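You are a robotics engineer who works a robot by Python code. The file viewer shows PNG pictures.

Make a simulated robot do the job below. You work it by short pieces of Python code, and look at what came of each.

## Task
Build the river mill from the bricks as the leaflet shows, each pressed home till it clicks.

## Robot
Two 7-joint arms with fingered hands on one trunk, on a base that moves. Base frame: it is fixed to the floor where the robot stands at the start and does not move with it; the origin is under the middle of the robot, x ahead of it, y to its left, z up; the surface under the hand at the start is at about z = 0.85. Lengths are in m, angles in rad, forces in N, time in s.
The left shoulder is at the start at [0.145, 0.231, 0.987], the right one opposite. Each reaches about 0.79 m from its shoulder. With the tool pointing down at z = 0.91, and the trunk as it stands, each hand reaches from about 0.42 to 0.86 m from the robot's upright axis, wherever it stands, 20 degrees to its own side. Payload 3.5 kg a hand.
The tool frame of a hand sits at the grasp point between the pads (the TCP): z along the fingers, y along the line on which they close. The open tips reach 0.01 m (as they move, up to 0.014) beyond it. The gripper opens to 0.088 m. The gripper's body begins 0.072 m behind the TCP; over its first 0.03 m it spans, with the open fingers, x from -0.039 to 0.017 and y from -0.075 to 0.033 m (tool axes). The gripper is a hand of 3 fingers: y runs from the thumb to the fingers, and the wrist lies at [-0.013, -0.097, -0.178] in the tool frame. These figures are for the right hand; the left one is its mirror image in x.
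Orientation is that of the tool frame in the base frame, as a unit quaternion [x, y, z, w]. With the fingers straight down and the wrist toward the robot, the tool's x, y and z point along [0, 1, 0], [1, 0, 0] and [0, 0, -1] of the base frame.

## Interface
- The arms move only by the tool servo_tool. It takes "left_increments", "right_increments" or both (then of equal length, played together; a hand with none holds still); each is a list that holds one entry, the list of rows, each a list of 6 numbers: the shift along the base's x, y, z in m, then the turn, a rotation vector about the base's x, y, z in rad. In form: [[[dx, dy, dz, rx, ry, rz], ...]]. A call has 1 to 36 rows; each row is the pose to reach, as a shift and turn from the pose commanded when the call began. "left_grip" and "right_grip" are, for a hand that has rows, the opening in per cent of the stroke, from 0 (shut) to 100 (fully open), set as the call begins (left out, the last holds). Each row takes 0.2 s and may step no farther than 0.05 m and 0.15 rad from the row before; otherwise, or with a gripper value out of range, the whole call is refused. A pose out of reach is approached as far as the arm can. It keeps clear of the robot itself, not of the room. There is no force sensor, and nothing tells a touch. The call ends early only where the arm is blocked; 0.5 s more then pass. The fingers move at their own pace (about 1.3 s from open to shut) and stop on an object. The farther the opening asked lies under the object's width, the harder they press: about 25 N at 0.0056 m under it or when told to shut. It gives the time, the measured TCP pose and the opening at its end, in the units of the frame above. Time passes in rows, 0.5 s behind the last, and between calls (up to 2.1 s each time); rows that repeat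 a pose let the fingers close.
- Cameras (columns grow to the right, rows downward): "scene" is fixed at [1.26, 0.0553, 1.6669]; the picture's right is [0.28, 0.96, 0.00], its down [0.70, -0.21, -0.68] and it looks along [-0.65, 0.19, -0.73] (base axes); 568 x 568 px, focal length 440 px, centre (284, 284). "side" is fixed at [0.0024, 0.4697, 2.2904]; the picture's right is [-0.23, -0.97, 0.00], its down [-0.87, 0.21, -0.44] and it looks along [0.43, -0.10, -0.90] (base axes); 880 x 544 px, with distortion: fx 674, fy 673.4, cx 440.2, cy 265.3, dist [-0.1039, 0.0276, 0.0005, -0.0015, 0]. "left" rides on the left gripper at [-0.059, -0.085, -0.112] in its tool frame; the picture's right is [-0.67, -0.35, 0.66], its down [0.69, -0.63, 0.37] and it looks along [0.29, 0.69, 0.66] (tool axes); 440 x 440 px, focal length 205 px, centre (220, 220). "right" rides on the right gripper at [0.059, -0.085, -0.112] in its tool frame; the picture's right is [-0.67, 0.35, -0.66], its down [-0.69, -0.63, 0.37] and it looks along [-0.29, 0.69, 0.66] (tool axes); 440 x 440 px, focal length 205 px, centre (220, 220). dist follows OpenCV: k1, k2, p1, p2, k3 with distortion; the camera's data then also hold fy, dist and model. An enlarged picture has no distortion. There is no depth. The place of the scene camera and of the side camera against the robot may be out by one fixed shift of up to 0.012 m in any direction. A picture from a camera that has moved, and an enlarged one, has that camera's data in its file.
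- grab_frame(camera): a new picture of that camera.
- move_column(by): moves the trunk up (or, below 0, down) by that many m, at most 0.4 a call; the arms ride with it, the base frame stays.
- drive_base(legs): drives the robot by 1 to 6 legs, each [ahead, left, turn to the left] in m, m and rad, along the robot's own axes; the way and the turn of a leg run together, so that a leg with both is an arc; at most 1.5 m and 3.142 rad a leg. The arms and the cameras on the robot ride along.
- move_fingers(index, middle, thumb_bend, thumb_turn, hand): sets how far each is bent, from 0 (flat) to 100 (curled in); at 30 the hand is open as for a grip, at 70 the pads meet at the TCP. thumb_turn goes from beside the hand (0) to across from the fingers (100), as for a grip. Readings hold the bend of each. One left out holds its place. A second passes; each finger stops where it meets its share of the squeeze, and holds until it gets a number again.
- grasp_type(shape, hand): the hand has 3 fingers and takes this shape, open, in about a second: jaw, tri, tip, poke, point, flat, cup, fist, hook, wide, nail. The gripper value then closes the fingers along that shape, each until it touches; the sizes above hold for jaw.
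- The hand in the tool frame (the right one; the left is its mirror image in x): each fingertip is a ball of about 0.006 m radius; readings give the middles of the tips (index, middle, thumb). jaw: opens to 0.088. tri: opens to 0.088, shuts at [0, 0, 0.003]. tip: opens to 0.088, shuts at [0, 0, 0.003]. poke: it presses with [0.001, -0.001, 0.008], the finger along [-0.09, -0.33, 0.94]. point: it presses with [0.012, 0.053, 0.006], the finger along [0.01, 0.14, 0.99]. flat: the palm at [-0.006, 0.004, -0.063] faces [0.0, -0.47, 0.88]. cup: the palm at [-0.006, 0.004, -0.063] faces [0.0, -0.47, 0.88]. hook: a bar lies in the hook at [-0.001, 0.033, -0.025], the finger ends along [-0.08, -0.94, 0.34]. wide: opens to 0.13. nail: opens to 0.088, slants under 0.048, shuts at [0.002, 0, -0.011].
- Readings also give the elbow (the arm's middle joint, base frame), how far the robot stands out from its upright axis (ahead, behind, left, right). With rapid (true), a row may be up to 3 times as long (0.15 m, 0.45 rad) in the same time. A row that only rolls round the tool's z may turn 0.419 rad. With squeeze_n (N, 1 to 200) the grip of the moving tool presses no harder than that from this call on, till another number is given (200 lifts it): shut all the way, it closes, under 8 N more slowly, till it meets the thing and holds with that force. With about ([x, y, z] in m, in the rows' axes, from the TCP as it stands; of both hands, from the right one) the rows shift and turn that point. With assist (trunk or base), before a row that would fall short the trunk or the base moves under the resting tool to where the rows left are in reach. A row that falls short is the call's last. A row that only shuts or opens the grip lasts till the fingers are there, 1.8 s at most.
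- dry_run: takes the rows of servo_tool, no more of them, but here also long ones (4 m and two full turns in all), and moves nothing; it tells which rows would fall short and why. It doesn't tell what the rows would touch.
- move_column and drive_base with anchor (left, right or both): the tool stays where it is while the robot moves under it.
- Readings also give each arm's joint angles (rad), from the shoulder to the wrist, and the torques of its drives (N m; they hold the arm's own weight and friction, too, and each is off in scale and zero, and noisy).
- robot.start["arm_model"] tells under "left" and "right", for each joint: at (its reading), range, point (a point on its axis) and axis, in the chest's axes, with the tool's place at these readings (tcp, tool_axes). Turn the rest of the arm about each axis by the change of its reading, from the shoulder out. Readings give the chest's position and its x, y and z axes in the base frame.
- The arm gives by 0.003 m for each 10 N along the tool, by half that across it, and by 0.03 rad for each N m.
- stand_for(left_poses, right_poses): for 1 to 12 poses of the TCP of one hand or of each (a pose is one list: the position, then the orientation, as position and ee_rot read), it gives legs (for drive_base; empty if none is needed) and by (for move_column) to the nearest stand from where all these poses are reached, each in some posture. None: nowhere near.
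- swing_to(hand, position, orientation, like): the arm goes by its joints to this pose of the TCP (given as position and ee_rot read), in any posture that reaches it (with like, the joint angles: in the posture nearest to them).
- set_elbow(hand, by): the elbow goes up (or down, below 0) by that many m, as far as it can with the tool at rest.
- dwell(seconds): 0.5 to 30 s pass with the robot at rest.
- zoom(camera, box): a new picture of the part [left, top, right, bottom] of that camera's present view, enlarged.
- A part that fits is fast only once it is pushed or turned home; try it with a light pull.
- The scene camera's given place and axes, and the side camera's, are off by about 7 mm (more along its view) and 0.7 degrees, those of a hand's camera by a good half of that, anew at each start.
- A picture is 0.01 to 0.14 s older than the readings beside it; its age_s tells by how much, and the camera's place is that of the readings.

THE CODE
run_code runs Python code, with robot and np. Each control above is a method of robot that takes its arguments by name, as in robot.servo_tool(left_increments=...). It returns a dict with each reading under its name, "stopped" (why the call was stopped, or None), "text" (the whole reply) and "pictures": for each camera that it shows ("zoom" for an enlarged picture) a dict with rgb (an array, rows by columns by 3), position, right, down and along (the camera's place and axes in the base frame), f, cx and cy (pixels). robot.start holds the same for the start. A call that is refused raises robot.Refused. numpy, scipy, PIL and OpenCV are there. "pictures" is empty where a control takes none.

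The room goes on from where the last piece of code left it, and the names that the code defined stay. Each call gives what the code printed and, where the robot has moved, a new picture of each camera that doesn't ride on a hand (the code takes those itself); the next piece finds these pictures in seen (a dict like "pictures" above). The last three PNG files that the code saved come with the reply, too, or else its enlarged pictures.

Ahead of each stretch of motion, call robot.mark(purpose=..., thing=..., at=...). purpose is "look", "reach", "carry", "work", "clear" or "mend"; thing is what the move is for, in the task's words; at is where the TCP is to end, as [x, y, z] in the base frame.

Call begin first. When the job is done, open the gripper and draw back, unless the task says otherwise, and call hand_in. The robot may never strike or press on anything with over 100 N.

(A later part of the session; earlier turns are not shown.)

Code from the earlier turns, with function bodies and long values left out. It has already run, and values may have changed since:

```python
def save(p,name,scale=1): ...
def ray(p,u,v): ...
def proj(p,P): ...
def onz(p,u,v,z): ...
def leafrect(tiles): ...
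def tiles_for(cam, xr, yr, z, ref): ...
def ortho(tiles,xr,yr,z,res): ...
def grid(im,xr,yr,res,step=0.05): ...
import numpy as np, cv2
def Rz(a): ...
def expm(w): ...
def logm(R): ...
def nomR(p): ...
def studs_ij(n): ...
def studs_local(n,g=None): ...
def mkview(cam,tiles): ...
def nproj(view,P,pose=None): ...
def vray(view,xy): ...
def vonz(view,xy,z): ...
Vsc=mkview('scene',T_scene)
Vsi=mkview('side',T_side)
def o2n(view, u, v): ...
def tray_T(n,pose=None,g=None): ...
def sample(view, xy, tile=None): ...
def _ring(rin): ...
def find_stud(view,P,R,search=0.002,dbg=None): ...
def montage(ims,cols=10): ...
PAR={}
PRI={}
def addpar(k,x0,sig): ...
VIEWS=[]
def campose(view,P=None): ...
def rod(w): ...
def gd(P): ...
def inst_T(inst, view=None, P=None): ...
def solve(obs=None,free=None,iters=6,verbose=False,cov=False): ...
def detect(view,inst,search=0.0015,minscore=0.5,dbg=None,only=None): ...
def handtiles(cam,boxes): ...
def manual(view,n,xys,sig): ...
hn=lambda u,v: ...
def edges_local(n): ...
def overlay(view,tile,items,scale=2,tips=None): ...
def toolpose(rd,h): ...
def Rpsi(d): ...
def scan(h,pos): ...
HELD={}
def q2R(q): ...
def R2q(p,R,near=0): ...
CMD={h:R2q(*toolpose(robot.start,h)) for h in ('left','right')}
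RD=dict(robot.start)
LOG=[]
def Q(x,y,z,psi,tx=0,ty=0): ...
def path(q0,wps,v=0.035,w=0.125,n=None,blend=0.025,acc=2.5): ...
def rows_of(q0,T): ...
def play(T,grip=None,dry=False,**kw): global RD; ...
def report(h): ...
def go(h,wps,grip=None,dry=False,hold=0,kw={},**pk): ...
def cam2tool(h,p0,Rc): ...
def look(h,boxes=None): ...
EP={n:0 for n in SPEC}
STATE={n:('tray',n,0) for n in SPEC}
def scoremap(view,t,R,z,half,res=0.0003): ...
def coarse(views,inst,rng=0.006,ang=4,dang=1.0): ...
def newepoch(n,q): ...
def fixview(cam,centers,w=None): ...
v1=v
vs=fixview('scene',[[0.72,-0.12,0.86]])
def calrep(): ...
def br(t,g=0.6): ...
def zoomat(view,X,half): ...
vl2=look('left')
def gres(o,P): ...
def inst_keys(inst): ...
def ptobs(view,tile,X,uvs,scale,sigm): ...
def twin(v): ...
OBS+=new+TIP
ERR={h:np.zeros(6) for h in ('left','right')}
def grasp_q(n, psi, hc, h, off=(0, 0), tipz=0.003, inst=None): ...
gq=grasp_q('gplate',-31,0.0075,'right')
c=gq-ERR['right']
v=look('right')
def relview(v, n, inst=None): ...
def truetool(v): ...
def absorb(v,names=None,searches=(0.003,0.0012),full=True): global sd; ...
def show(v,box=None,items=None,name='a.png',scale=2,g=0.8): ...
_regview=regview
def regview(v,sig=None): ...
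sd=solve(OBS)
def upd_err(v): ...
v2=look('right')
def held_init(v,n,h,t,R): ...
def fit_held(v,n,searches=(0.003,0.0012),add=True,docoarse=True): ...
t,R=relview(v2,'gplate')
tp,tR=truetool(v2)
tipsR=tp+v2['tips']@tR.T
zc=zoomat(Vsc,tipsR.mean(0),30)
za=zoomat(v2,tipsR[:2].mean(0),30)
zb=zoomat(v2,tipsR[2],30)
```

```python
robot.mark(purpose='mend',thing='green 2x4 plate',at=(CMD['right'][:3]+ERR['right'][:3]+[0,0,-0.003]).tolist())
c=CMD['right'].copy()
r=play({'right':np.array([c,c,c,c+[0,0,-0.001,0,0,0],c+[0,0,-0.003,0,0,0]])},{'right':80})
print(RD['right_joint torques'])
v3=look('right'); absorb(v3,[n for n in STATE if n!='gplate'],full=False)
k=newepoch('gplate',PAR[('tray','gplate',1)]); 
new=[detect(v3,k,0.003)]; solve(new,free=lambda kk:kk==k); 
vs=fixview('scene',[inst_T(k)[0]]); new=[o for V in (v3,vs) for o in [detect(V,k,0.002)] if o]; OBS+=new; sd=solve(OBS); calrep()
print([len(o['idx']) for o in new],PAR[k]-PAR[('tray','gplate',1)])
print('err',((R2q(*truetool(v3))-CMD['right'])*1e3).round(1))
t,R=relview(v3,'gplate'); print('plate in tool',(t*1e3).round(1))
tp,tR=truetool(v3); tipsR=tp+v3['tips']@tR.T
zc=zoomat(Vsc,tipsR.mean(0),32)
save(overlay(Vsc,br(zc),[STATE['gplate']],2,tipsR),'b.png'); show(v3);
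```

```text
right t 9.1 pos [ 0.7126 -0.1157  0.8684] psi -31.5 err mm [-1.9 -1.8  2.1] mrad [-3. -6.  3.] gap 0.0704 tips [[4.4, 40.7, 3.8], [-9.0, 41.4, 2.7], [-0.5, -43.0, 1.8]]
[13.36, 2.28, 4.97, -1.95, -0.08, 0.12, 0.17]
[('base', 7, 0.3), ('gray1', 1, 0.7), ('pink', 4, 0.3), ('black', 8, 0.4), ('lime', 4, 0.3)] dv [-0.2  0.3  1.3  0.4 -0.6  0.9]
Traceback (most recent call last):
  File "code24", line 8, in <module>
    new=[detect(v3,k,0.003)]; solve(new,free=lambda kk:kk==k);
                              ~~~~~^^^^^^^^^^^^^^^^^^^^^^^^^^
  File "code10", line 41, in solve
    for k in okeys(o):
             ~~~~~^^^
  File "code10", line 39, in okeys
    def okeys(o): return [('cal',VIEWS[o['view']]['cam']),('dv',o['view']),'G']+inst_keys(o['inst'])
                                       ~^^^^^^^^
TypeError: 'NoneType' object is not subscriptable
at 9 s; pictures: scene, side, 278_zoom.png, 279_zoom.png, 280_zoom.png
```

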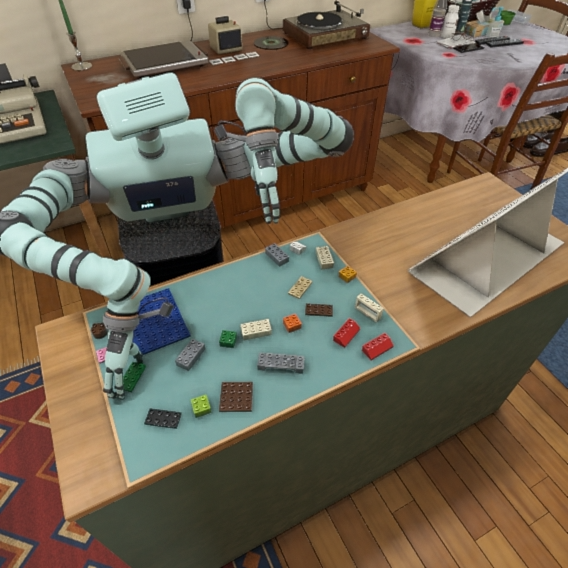

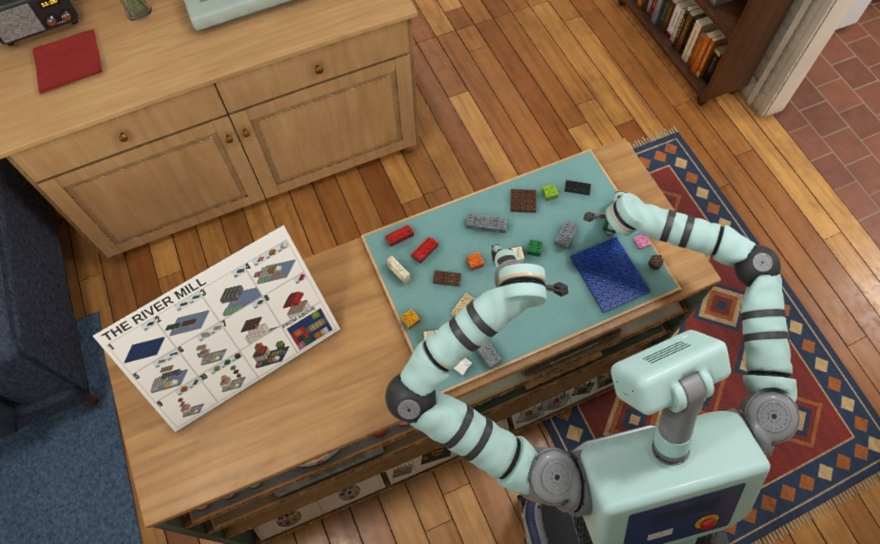

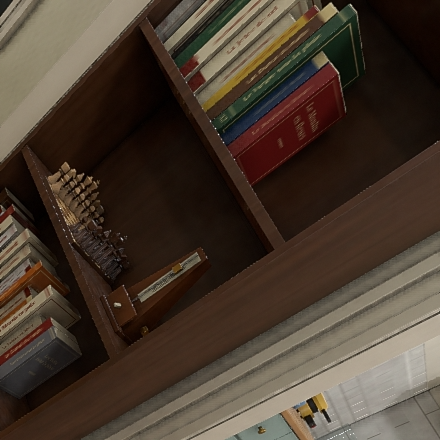

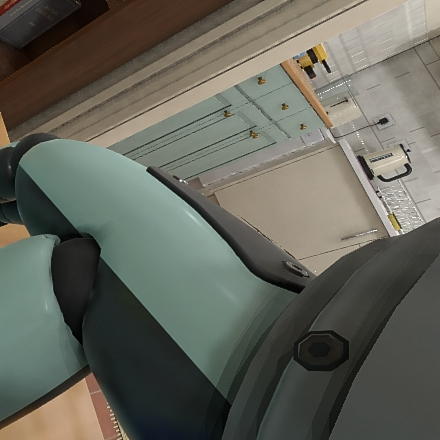

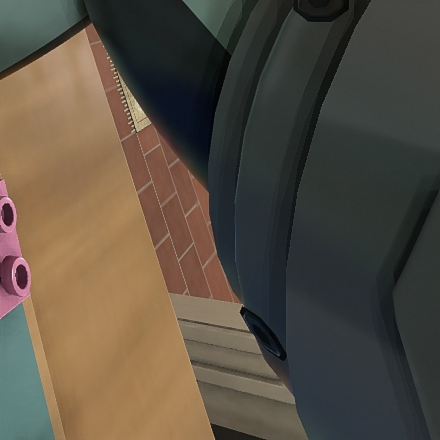

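```python
def relocate(n,views,rng=0.008,ang=8,new=True):
    k=newepoch(n,PAR[STATE[n]]) if new else STATE[n]
    b=coarse(views,k,rng,ang); t,R=inst_T(k); PAR[k]+=np.r_[(R@[b[1],b[2],0])[:2],b[3]]
    for s in (0.002,0.001):
        ob=[o for V in views for o in [detect(V,k,s)] if o]; solve(ob,free=lambda kk:kk==k)
    print(n,'coarse',np.round(b,4),[(VIEWS[o['view']]['cam'],len(o['idx']),np.median(np.abs(gres(o,PAR))).round(1)) for o in ob],PAR[k].round(4)); OBS.extend(ob); return k
vs=fixview('scene',[inst_T(k)[0]])
relocate('gplate',[v3,vs],new=False); sd=solve(OBS); calrep()
print('err',((R2q(*truetool(v3))-CMD['right'])*1e3).round(1))
t,R=relview(v3,'gplate'); print('plate in tool',(t*1e3).round(1))
tp,tR=truetool(v3); tipsR=tp+v3['tips']@tR.T
zc=zoomat(Vsc,tipsR.mean(0),32)
save(overlay(Vsc,br(zc),[STATE['gplate']],2,tipsR),'b.png'); show(v3);
```

```text
gplate coarse [ 1.2172e+00 -5.4000e-03  9.0000e-04  0.0000e+00] [('right', 7, np.float64(0.4)), ('scene', 7, np.float64(0.3))] [ 0.7069 -0.1114 -0.551 ]
scene [-3.   3.2 13.1  1.3  1.   0.9] [0.8 0.4 1.  0.1 0.9 1. ]
side [  2.6  11.1   0.4   6.5 -13.   -1.1] [1.1 0.6 1.8 0.2 0.6 1.2]
left [-4.6 -1.4 -4.7  3.5  2.1  3.6] [0.4 0.4 0.7 1.5 1.4 1.6]
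right [-0.7 -2.9 -8.1 -1.9 -4.4  2.3] [0.3 0.3 0.5 1.2 1.  1.2]
[ 15.978   6.408   3.4   857.963] [0.02  0.011 0.2   0.499]
err [-3.1 -0.4  0.7 -0.4 -4.8  3.6]
plate in tool [ 0.1 -5.4  9. ]
at 9 s; pictures: b.png, a.png
```

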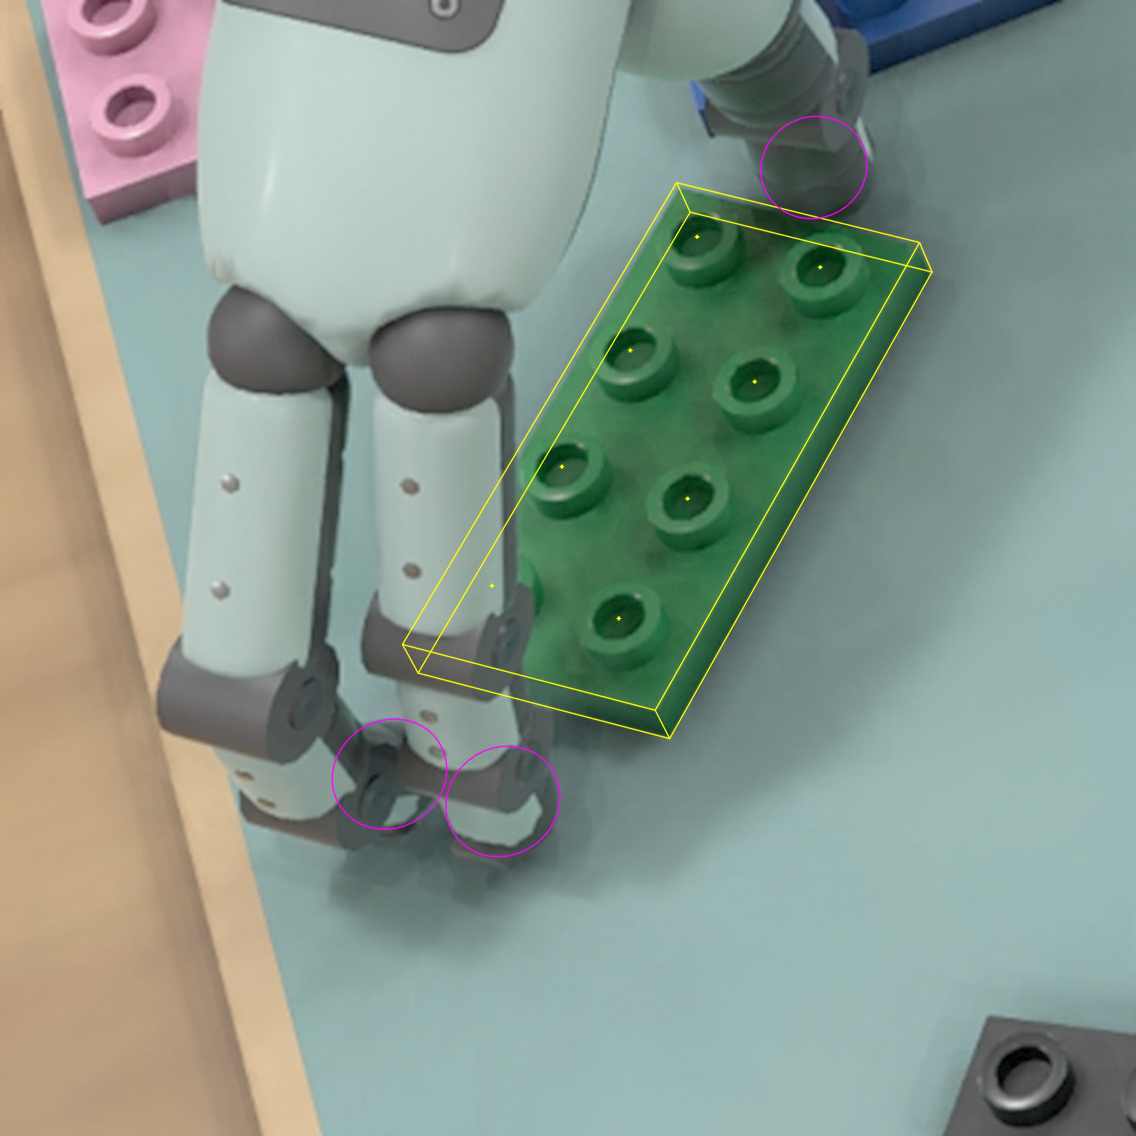

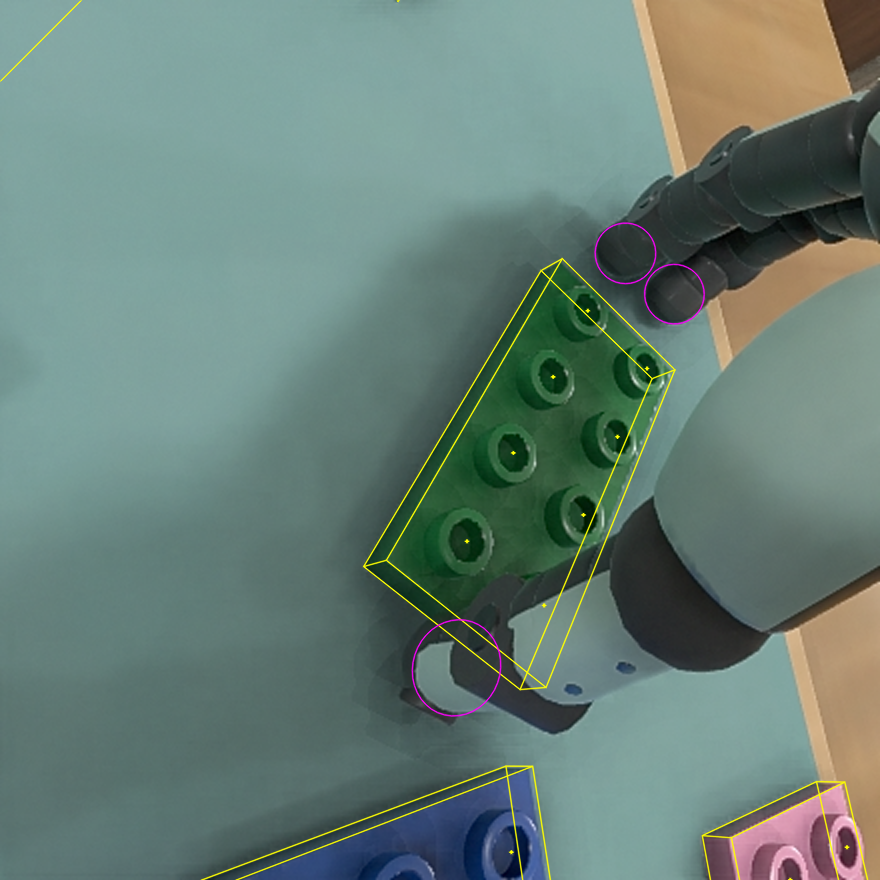

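```python
robot.mark(purpose='reach',thing='green 2x4 plate',at=(CMD['right'][:3]+ERR['right'][:3]).tolist())
r=go('right',[CMD['right']],grip=0,n=1,kw=dict(squeeze_n=8)); print(RD['right_joint torques'])
v4=look('right'); absorb(v4,[n for n in STATE if n!='gplate'],full=False); print('err',((R2q(*truetool(v4))-CMD['right'])*1e3).round(1))
t,R=relview(v4,'gplate'); t[1]=0; held_init(v4,'gplate','right',t,R); o=fit_held(v4,'gplate')
tp,tR=truetool(v4); tipsR=tp+v4['tips']@tR.T
za=zoomat(v4,tipsR[:2].mean(0),30); zb=zoomat(v4,tipsR[2],30)
save(np.hstack([cv2.resize(br(za,0.5)['rgb'],None,fx=2,fy=2),cv2.resize(br(zb,0.5)['rgb'],None,fx=2,fy=2)]),'b.png',0.8); show(v4);
```

```text
right t 10.2 pos [ 0.7137 -0.1166  0.8691] psi -31.5 err mm [-0.8 -2.7  2.8] mrad [-0. -7.  3.] gap 0.0474 tips [[5.4, 27.7, 2.6], [-8.7, 31.1, 3.5], [0.2, -30.9, 2.8]]
[10.73, 0.1, 4.07, -0.58, 0.73, 0.39, 0.09]
[('base', 6, 0.2), ('gray1', 1, 0.2), ('pink', 4, 0.3), ('black', 8, 0.2), ('lime', 4, 0.2)] dv [-0.3  1.3  1.1 -0.5 -2.1 -0.1]
err [-2.6 -1.1  2.5  0.6 -5.5  2.8]
gplate in hand: n 6 res [0.2 0.2 0.4 0.1 0.3 0.1] t [ 0.25 -1.03 11.07] rot deg [-0.07 -0.17  0.33] sd [0.29 0.41 0.51] [0.35 0.41 0.13]
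at 10 s; pictures: scene, side, b.png, a.png
```

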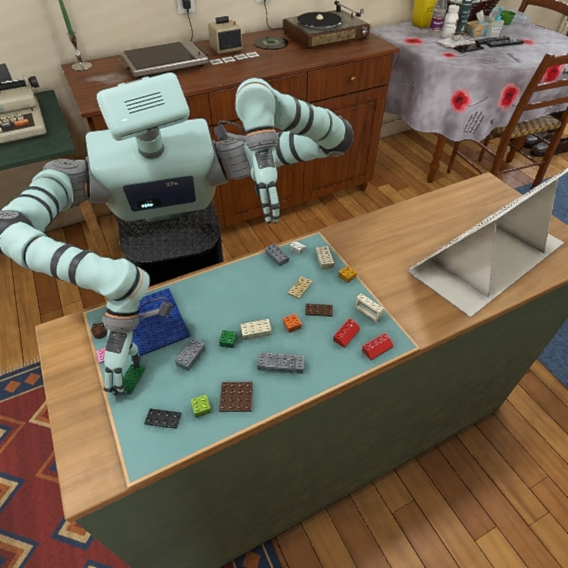

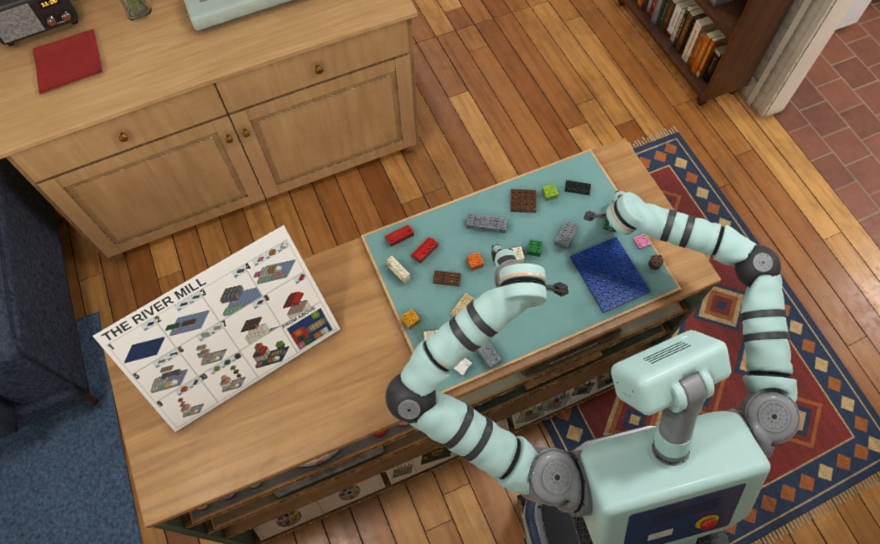

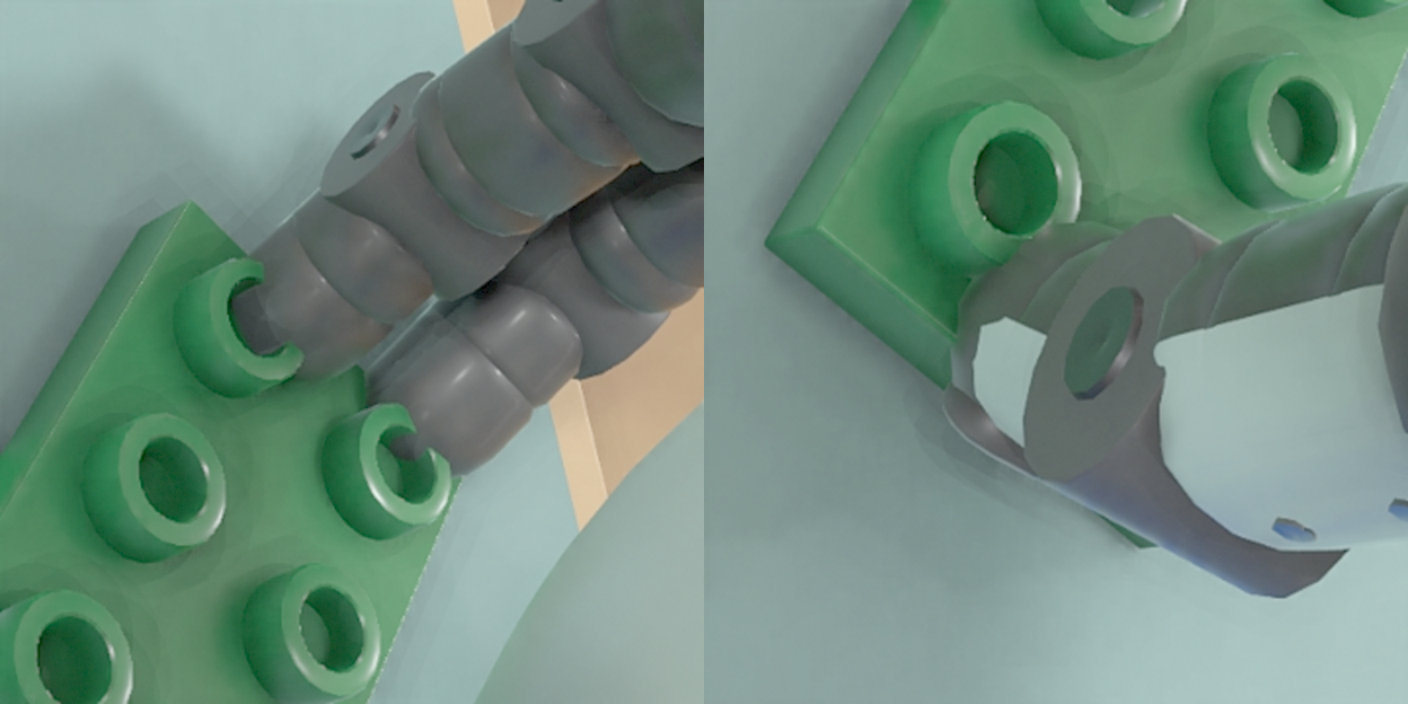

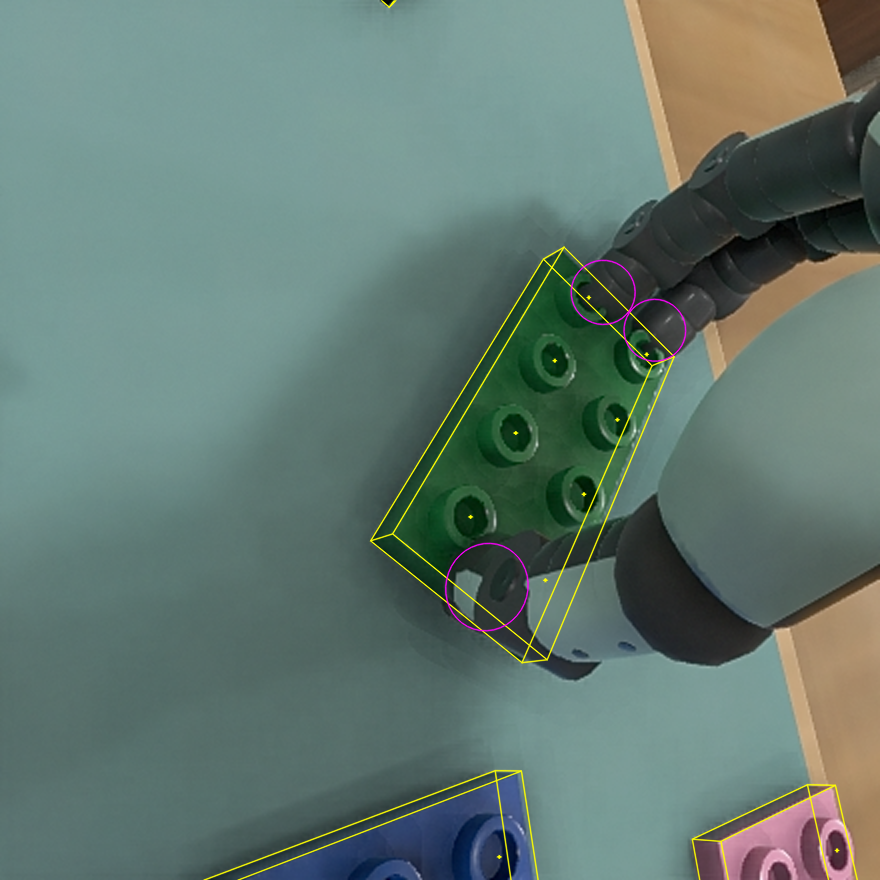

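```python
c=CMD['right'].copy()
robot.mark(purpose='carry',thing='green 2x4 plate',at=(c[:3]+ERR['right'][:3]+[0,0,0.025]).tolist())
r=play({'right':np.array([c+[0,0,z,0,0,0] for z in (0.003,0.008,0.015,0.022,0.026)])}); print(RD['right_joint torques'])
v5=look('right'); absorb(v5,[n for n in STATE if n!='gplate'],full=False); print('err',((R2q(*truetool(v5))-CMD['right'])*1e3).round(1))
tp,tR=truetool(v5); tipsR=tp+v5['tips']@tR.T
zc=zoomat(Vsc,tipsR.mean(0),32)
save(overlay(Vsc,br(zc),[],2,tipsR),'b.png'); show(v5);
```

```text
right t 11.9 pos [ 0.7131 -0.1151  0.8909] psi -31.5 err mm [-1.4 -1.2 -1.4] mrad [-1. -5.  3.] gap 0.0108 tips [[5.1, 9.3, 2.5], [-8.9, 11.9, 3.0], [-0.5, -12.0, 1.7]]
[14.13, 2.39, 5.39, -2.44, -0.39, -0.08, 0.14]
[('base', 9, 0.9), ('gray1', 1, 11.8), ('pink', 4, 1.1), ('black', 8, 3.7), ('lime', 4, 2.8)] dv [-0.3 -0.1 -0.1  2.9 -4.   3. ]
err [-1.6 -0.7 -1.3  2.3 -6.9  4.3]
at 13 s; pictures: scene, side, b.png, a.png
```

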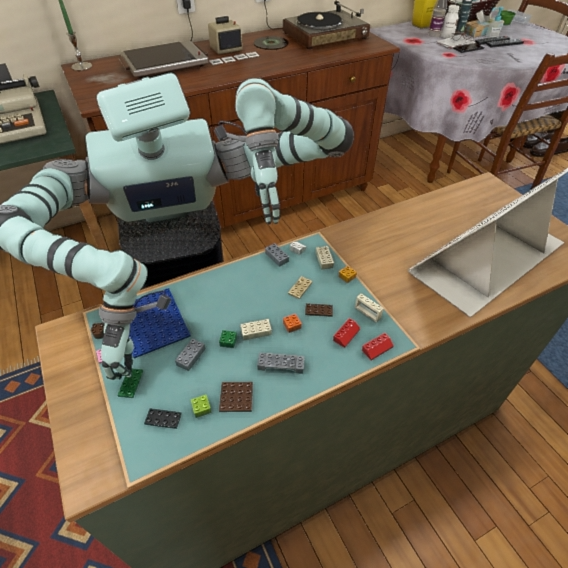

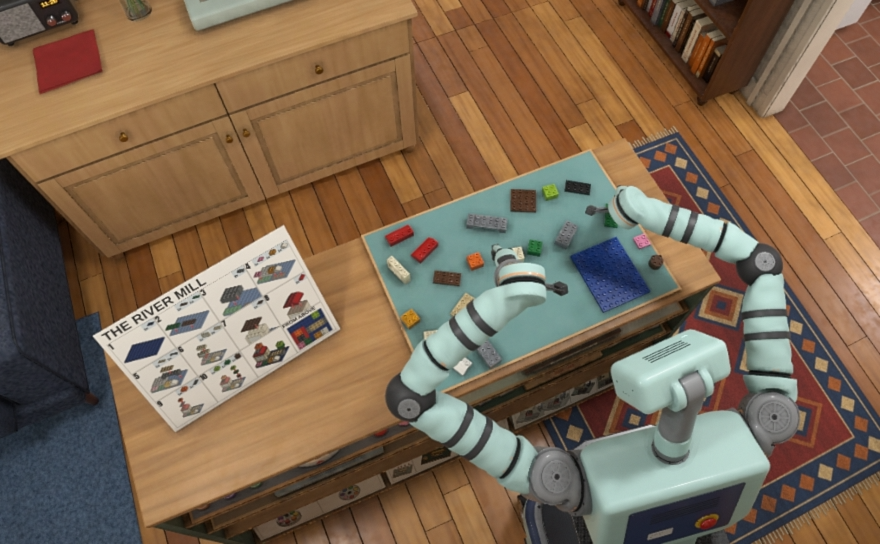

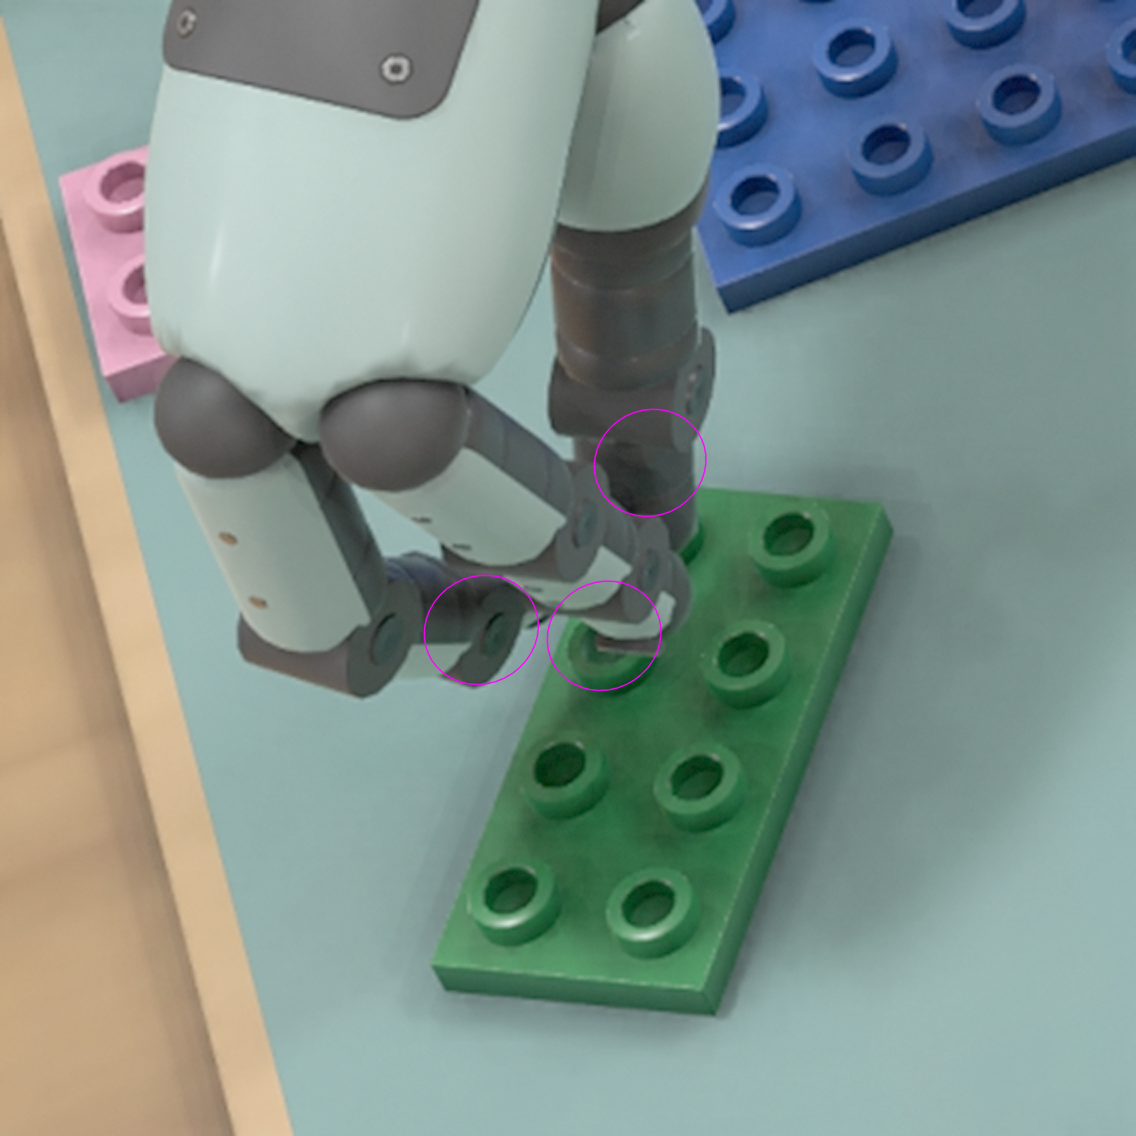

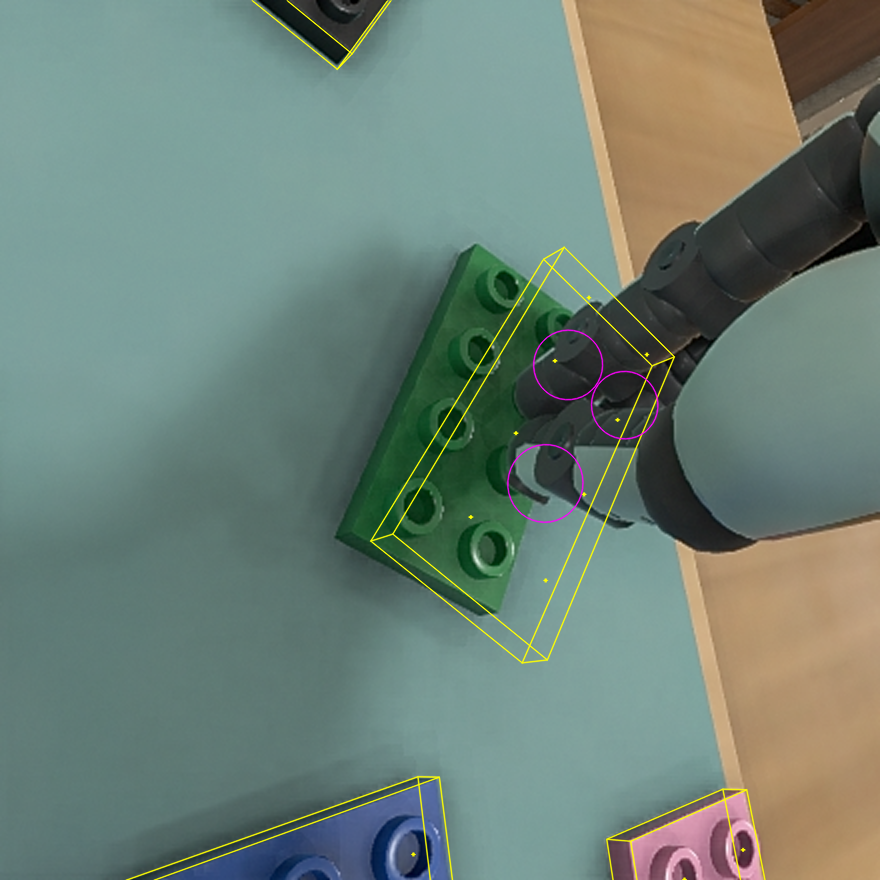

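```python
OBS[:]=[o for o in OBS if o['view']!=v5['id']]
def look(h,boxes=None):
    boxes=boxes or [[u,v,u+170,v+170] for u in ((0,135) if h=='right' else (135,270)) for v in (0,135,270)]
    for k in range(3):
        tl=handtiles(h,boxes)
        if np.abs(tl[0]['position']-tl[-1]['position']).max()<1e-9 and np.abs(tl[0]['along']-tl[-1]['along']).max()<1e-9: break
    v=regview(mkview(h,tl)); v['tool']={k:toolpose(RD,k) for k in ('left','right')}; v['tool'][h]=cam2tool(h,v['p0'],v['R0'])
    v['tips']=np.array(RD[h+'_fingertips']); v['t']=RD['t']; return v
v6=look('right'); STATE['gplate']=('tray','gplate',3) if ('tray','gplate',3) in PAR else STATE['gplate']; print(STATE['gplate'])
absorb(v6,[n for n in STATE if n!='gplate'],full=False)
vs=fixview('scene',[[0.715,-0.11,0.86]])
relocate('gplate',[v6,vs],0.014,14); sd=solve(OBS); calrep()
print('err',(upd_err(v6)*1e3).round(1),np.degrees(PAR[STATE['gplate']][2]))
show(v6);
```

```text
('tray', 'gplate', 3)
[('base', 9, 0.4), ('gray1', 1, 0.2), ('pink', 4, 0.4), ('black', 8, 0.3), ('lime', 4, 0.3)] dv [-0.4 -0.5  1.9 -0.  -0.   0.9]
gplate coarse [0.9509 0.0135 0.0042 0.1571] [('right', 5, np.float64(0.2)), ('scene', 6, np.float64(0.2))] [ 0.7207 -0.1149 -0.3885]
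scene [-3.   3.2 13.   1.3  1.   0.9] [0.8 0.4 1.  0.1 0.9 1. ]
side [  2.5  11.2  -0.    6.5 -13.   -1.1] [1.1 0.6 1.8 0.2 0.6 1.2]
left [-4.6 -1.3 -4.7  3.5  2.1  3.6] [0.4 0.4 0.7 1.5 1.4 1.6]
right [-0.6 -2.9 -8.4 -1.6 -4.4  2.4] [0.3 0.3 0.5 1.1 0.9 1.1]
[ 15.983   6.411   3.4   857.784] [0.019 0.011 0.2   0.49 ]
err [-1.5 -1.  -2.3  0.8 -1.6  3.1] -22.258038012763556
at 13 s; pictures: a.png
```

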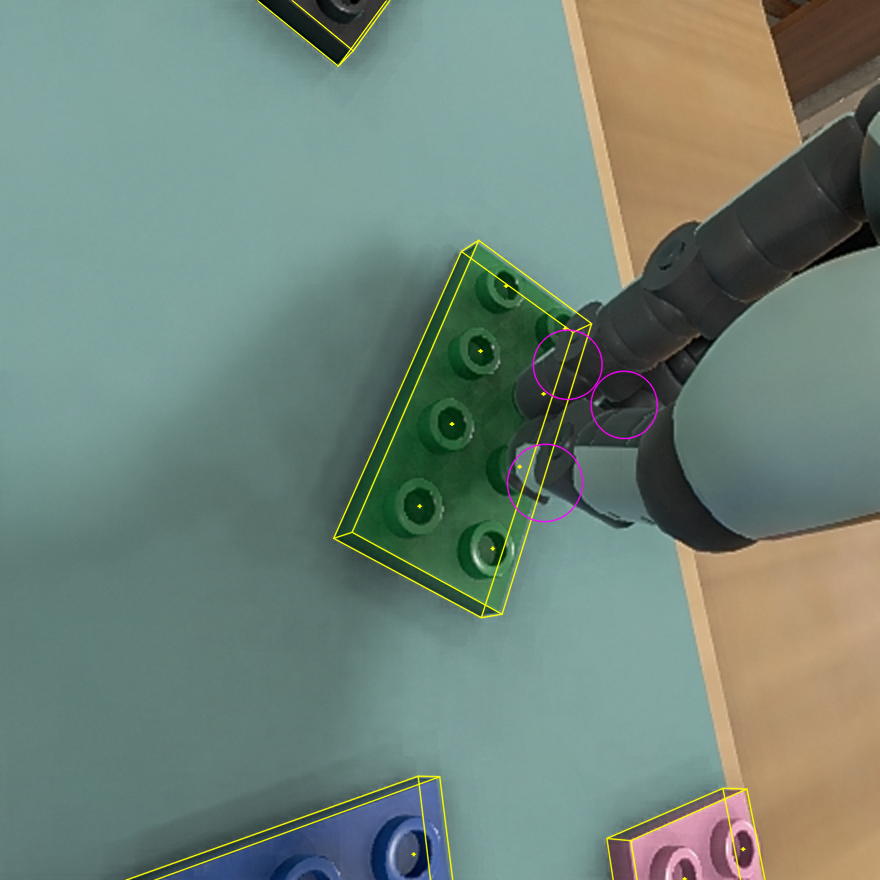

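```python
ERR['right']=np.array([-2.4,-0.8,-0.6,0.5,-3,3.3])*1e-3
gq=grasp_q('gplate',-22,0.0057,'right'); c=gq-ERR['right']
robot.mark(purpose='mend',thing='green 2x4 plate',at=gq[:3].tolist())
T=path(CMD['right'],[c+[0,0,0.018,0,0,0]],n=5); T=np.vstack([T,path(T[-1],[c],v=0.008,acc=2)])
r=play({'right':T},{'right':82}); print(RD['right_joint torques'])
r=go('right',[CMD['right']],grip=69,n=1,hold=1); print(RD['right_joint torques'])
v7=look('right'); absorb(v7,[n for n in STATE if n!='gplate'],full=False); print('err',((R2q(*truetool(v7))-CMD['right'])*1e3).round(1))
t,R=relview(v7,'gplate'); print(t); held_init(v7,'gplate','right',t,R); o=fit_held(v7,'gplate')
def tipzoom(v,name='b.png'):
    tp,tR=truetool(v); T_=tp+v['tips']@tR.T
    za=zoomat(v,T_[:2].mean(0),30); zb=zoomat(v,T_[2],30)
    save(np.hstack([cv2.resize(br(za,0.5)['rgb'],None,fx=1.5,fy=1.5),cv2.resize(br(zb,0.5)['rgb'],None,fx=1.5,fy=1.5)]),name)
tipzoom(v7); show(v7);
```

```text
right t 15.0 pos [ 0.7226 -0.1133  0.868 ] psi -22.6 err mm [-0.9 -0.   0.9] mrad [-3. -1. -2.] gap 0.072 tips [[5.1, 42.3, 2.4], [-9.2, 41.7, 2.5], [0.1, -42.6, 3.7]]
[13.92, 1.92, 5.3, -1.91, -0.1, 0.09, 0.15]
right t 16.1 pos [ 0.722  -0.1161  0.8701] psi -22.6 err mm [-1.5 -2.8  3. ] mrad [-1. -1. -2.] gap 0.051 tips [[4.4, 30.3, 2.7], [-8.6, 34.0, 3.0], [-0.2, -30.1, 2.8]]
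[11.02, 0.99, 3.77, -1.13, 0.32, 0.33, 0.11]
[('base', 7, 0.3), ('gray1', 1, 0.3), ('pink', 4, 0.2), ('black', 8, 0.4), ('lime', 4, 0.3)] dv [-0.  -1.4 -0.2  1.2 -0.7 -0.9]
err [-2.8 -0.8  1.9  0.6 -1.1 -2. ]
[-0.00081004  0.00042087  0.01116588]
gplate in hand: n 6 res [0.2 0.2 0.2 0.3 0.2 0.2] t [-0.85  0.16 11.3 ] rot deg [ 0.01  0.05 -0.04] sd [0.3  0.42 0.52] [0.34 0.41 0.13]
at 16 s; pictures: scene, side, b.png, a.png
```

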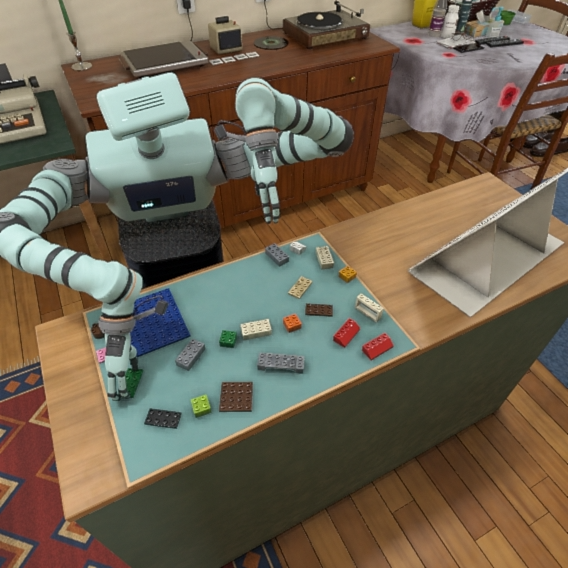

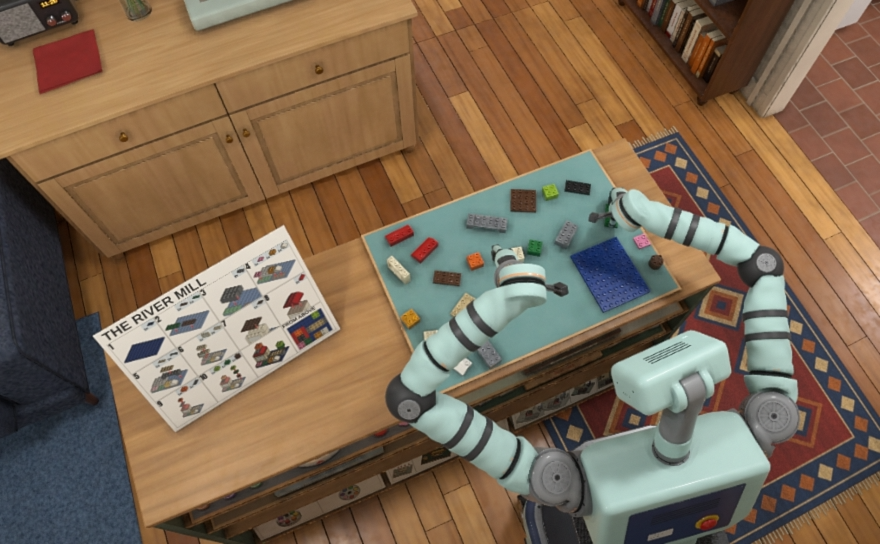

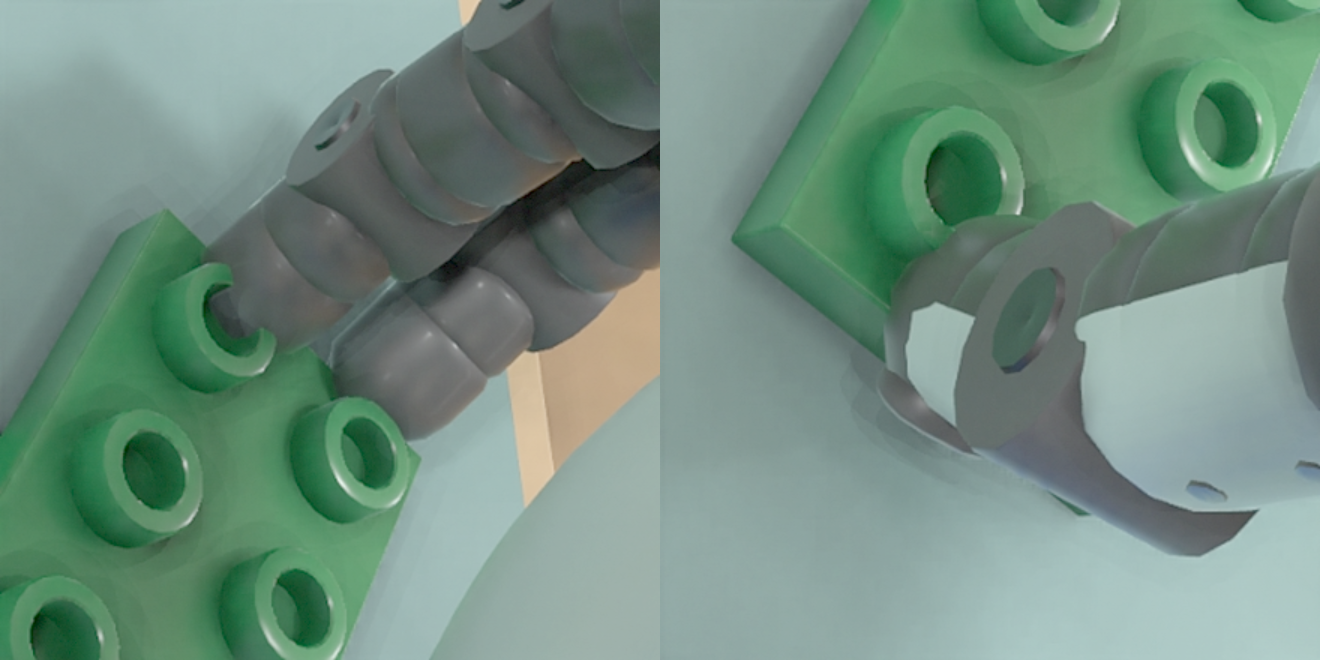

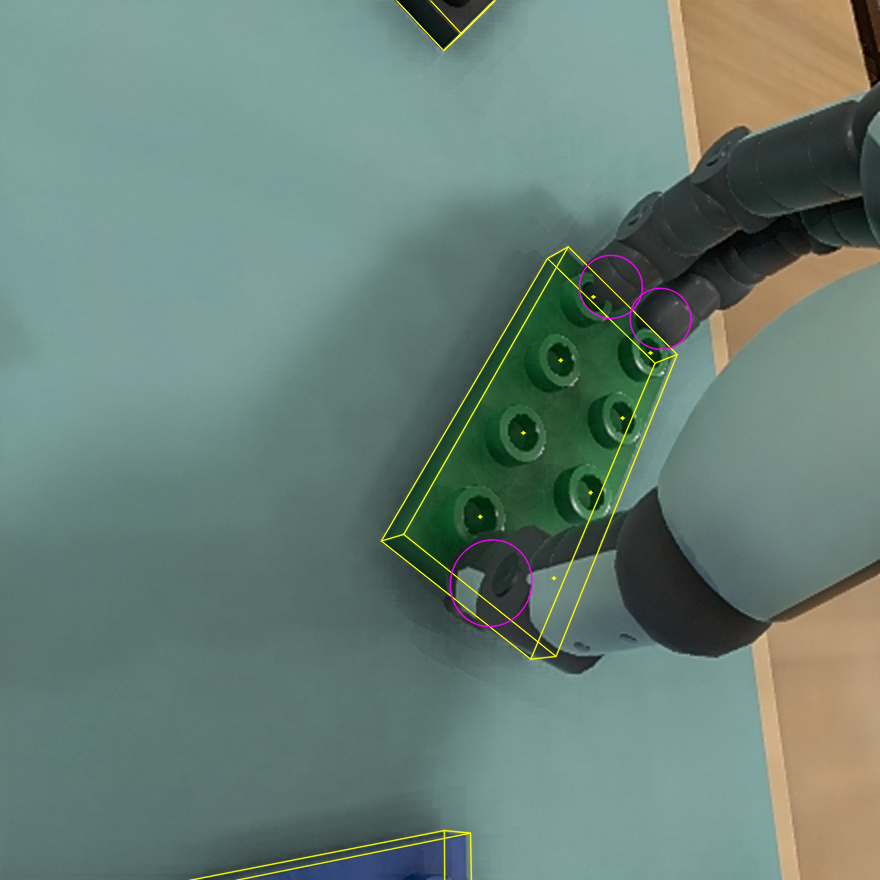

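```python
tp,tR=truetool(v7); tipsR=tp+v7['tips']@tR.T
vl3=look('left'); absorb(vl3,[n for n in STATE if n!='gplate'],full=False)
print(vl3['tool']['left'][0],RD['left_position'])
kk=('tray','gplate',4) if ('tray','gplate',4) in PAR else None
kk=[k for k in PAR if k[0]=='tray' and k[1]=='gplate'][-1]
z1=zoomat(vl3,tipsR.mean(0)+[0,0,0.02],32); z2=zoomat(Vsc,tipsR.mean(0),30); z3=zoomat(Vsi,tipsR.mean(0),40)
save(overlay(vl3,br(z1,0.7),[],3),'a.png')
save(overlay(Vsc,br(z2,0.6),[],2),'b.png')
save(overlay(Vsi,br(z3,0.6),[],1.5),'c.png')
print(RD['right_bend'])
```

```text
[('base', 15, 0.2), ('bplate', 6, 0.4), ('gray1', 8, 0.2), ('gray2', 8, 0.2), ('amber', 4, 0.2), ('white', 1, 0.5), ('arch', 8, 0.4), ('tan', 8, 0.4), ('cream1', 2, 0.2), ('cream2', 8, 0.3), ('big', 2, 0.7), ('red1', 1, 0.7), ('red2', 4, 0.5), ('orange', 2, 0.5), ('lime', 3, 0.2), ('green', 4, 0.6)] dv [-1.2  0.9  0.2 -0.9  2.2  1.4]
[0.51807651 0.22746998 1.08639523] [0.5164, 0.2283, 1.0863]
[47.0, 44.0, 47.0, 100.0]
at 16 s; pictures: a.png, b.png, c.png
```

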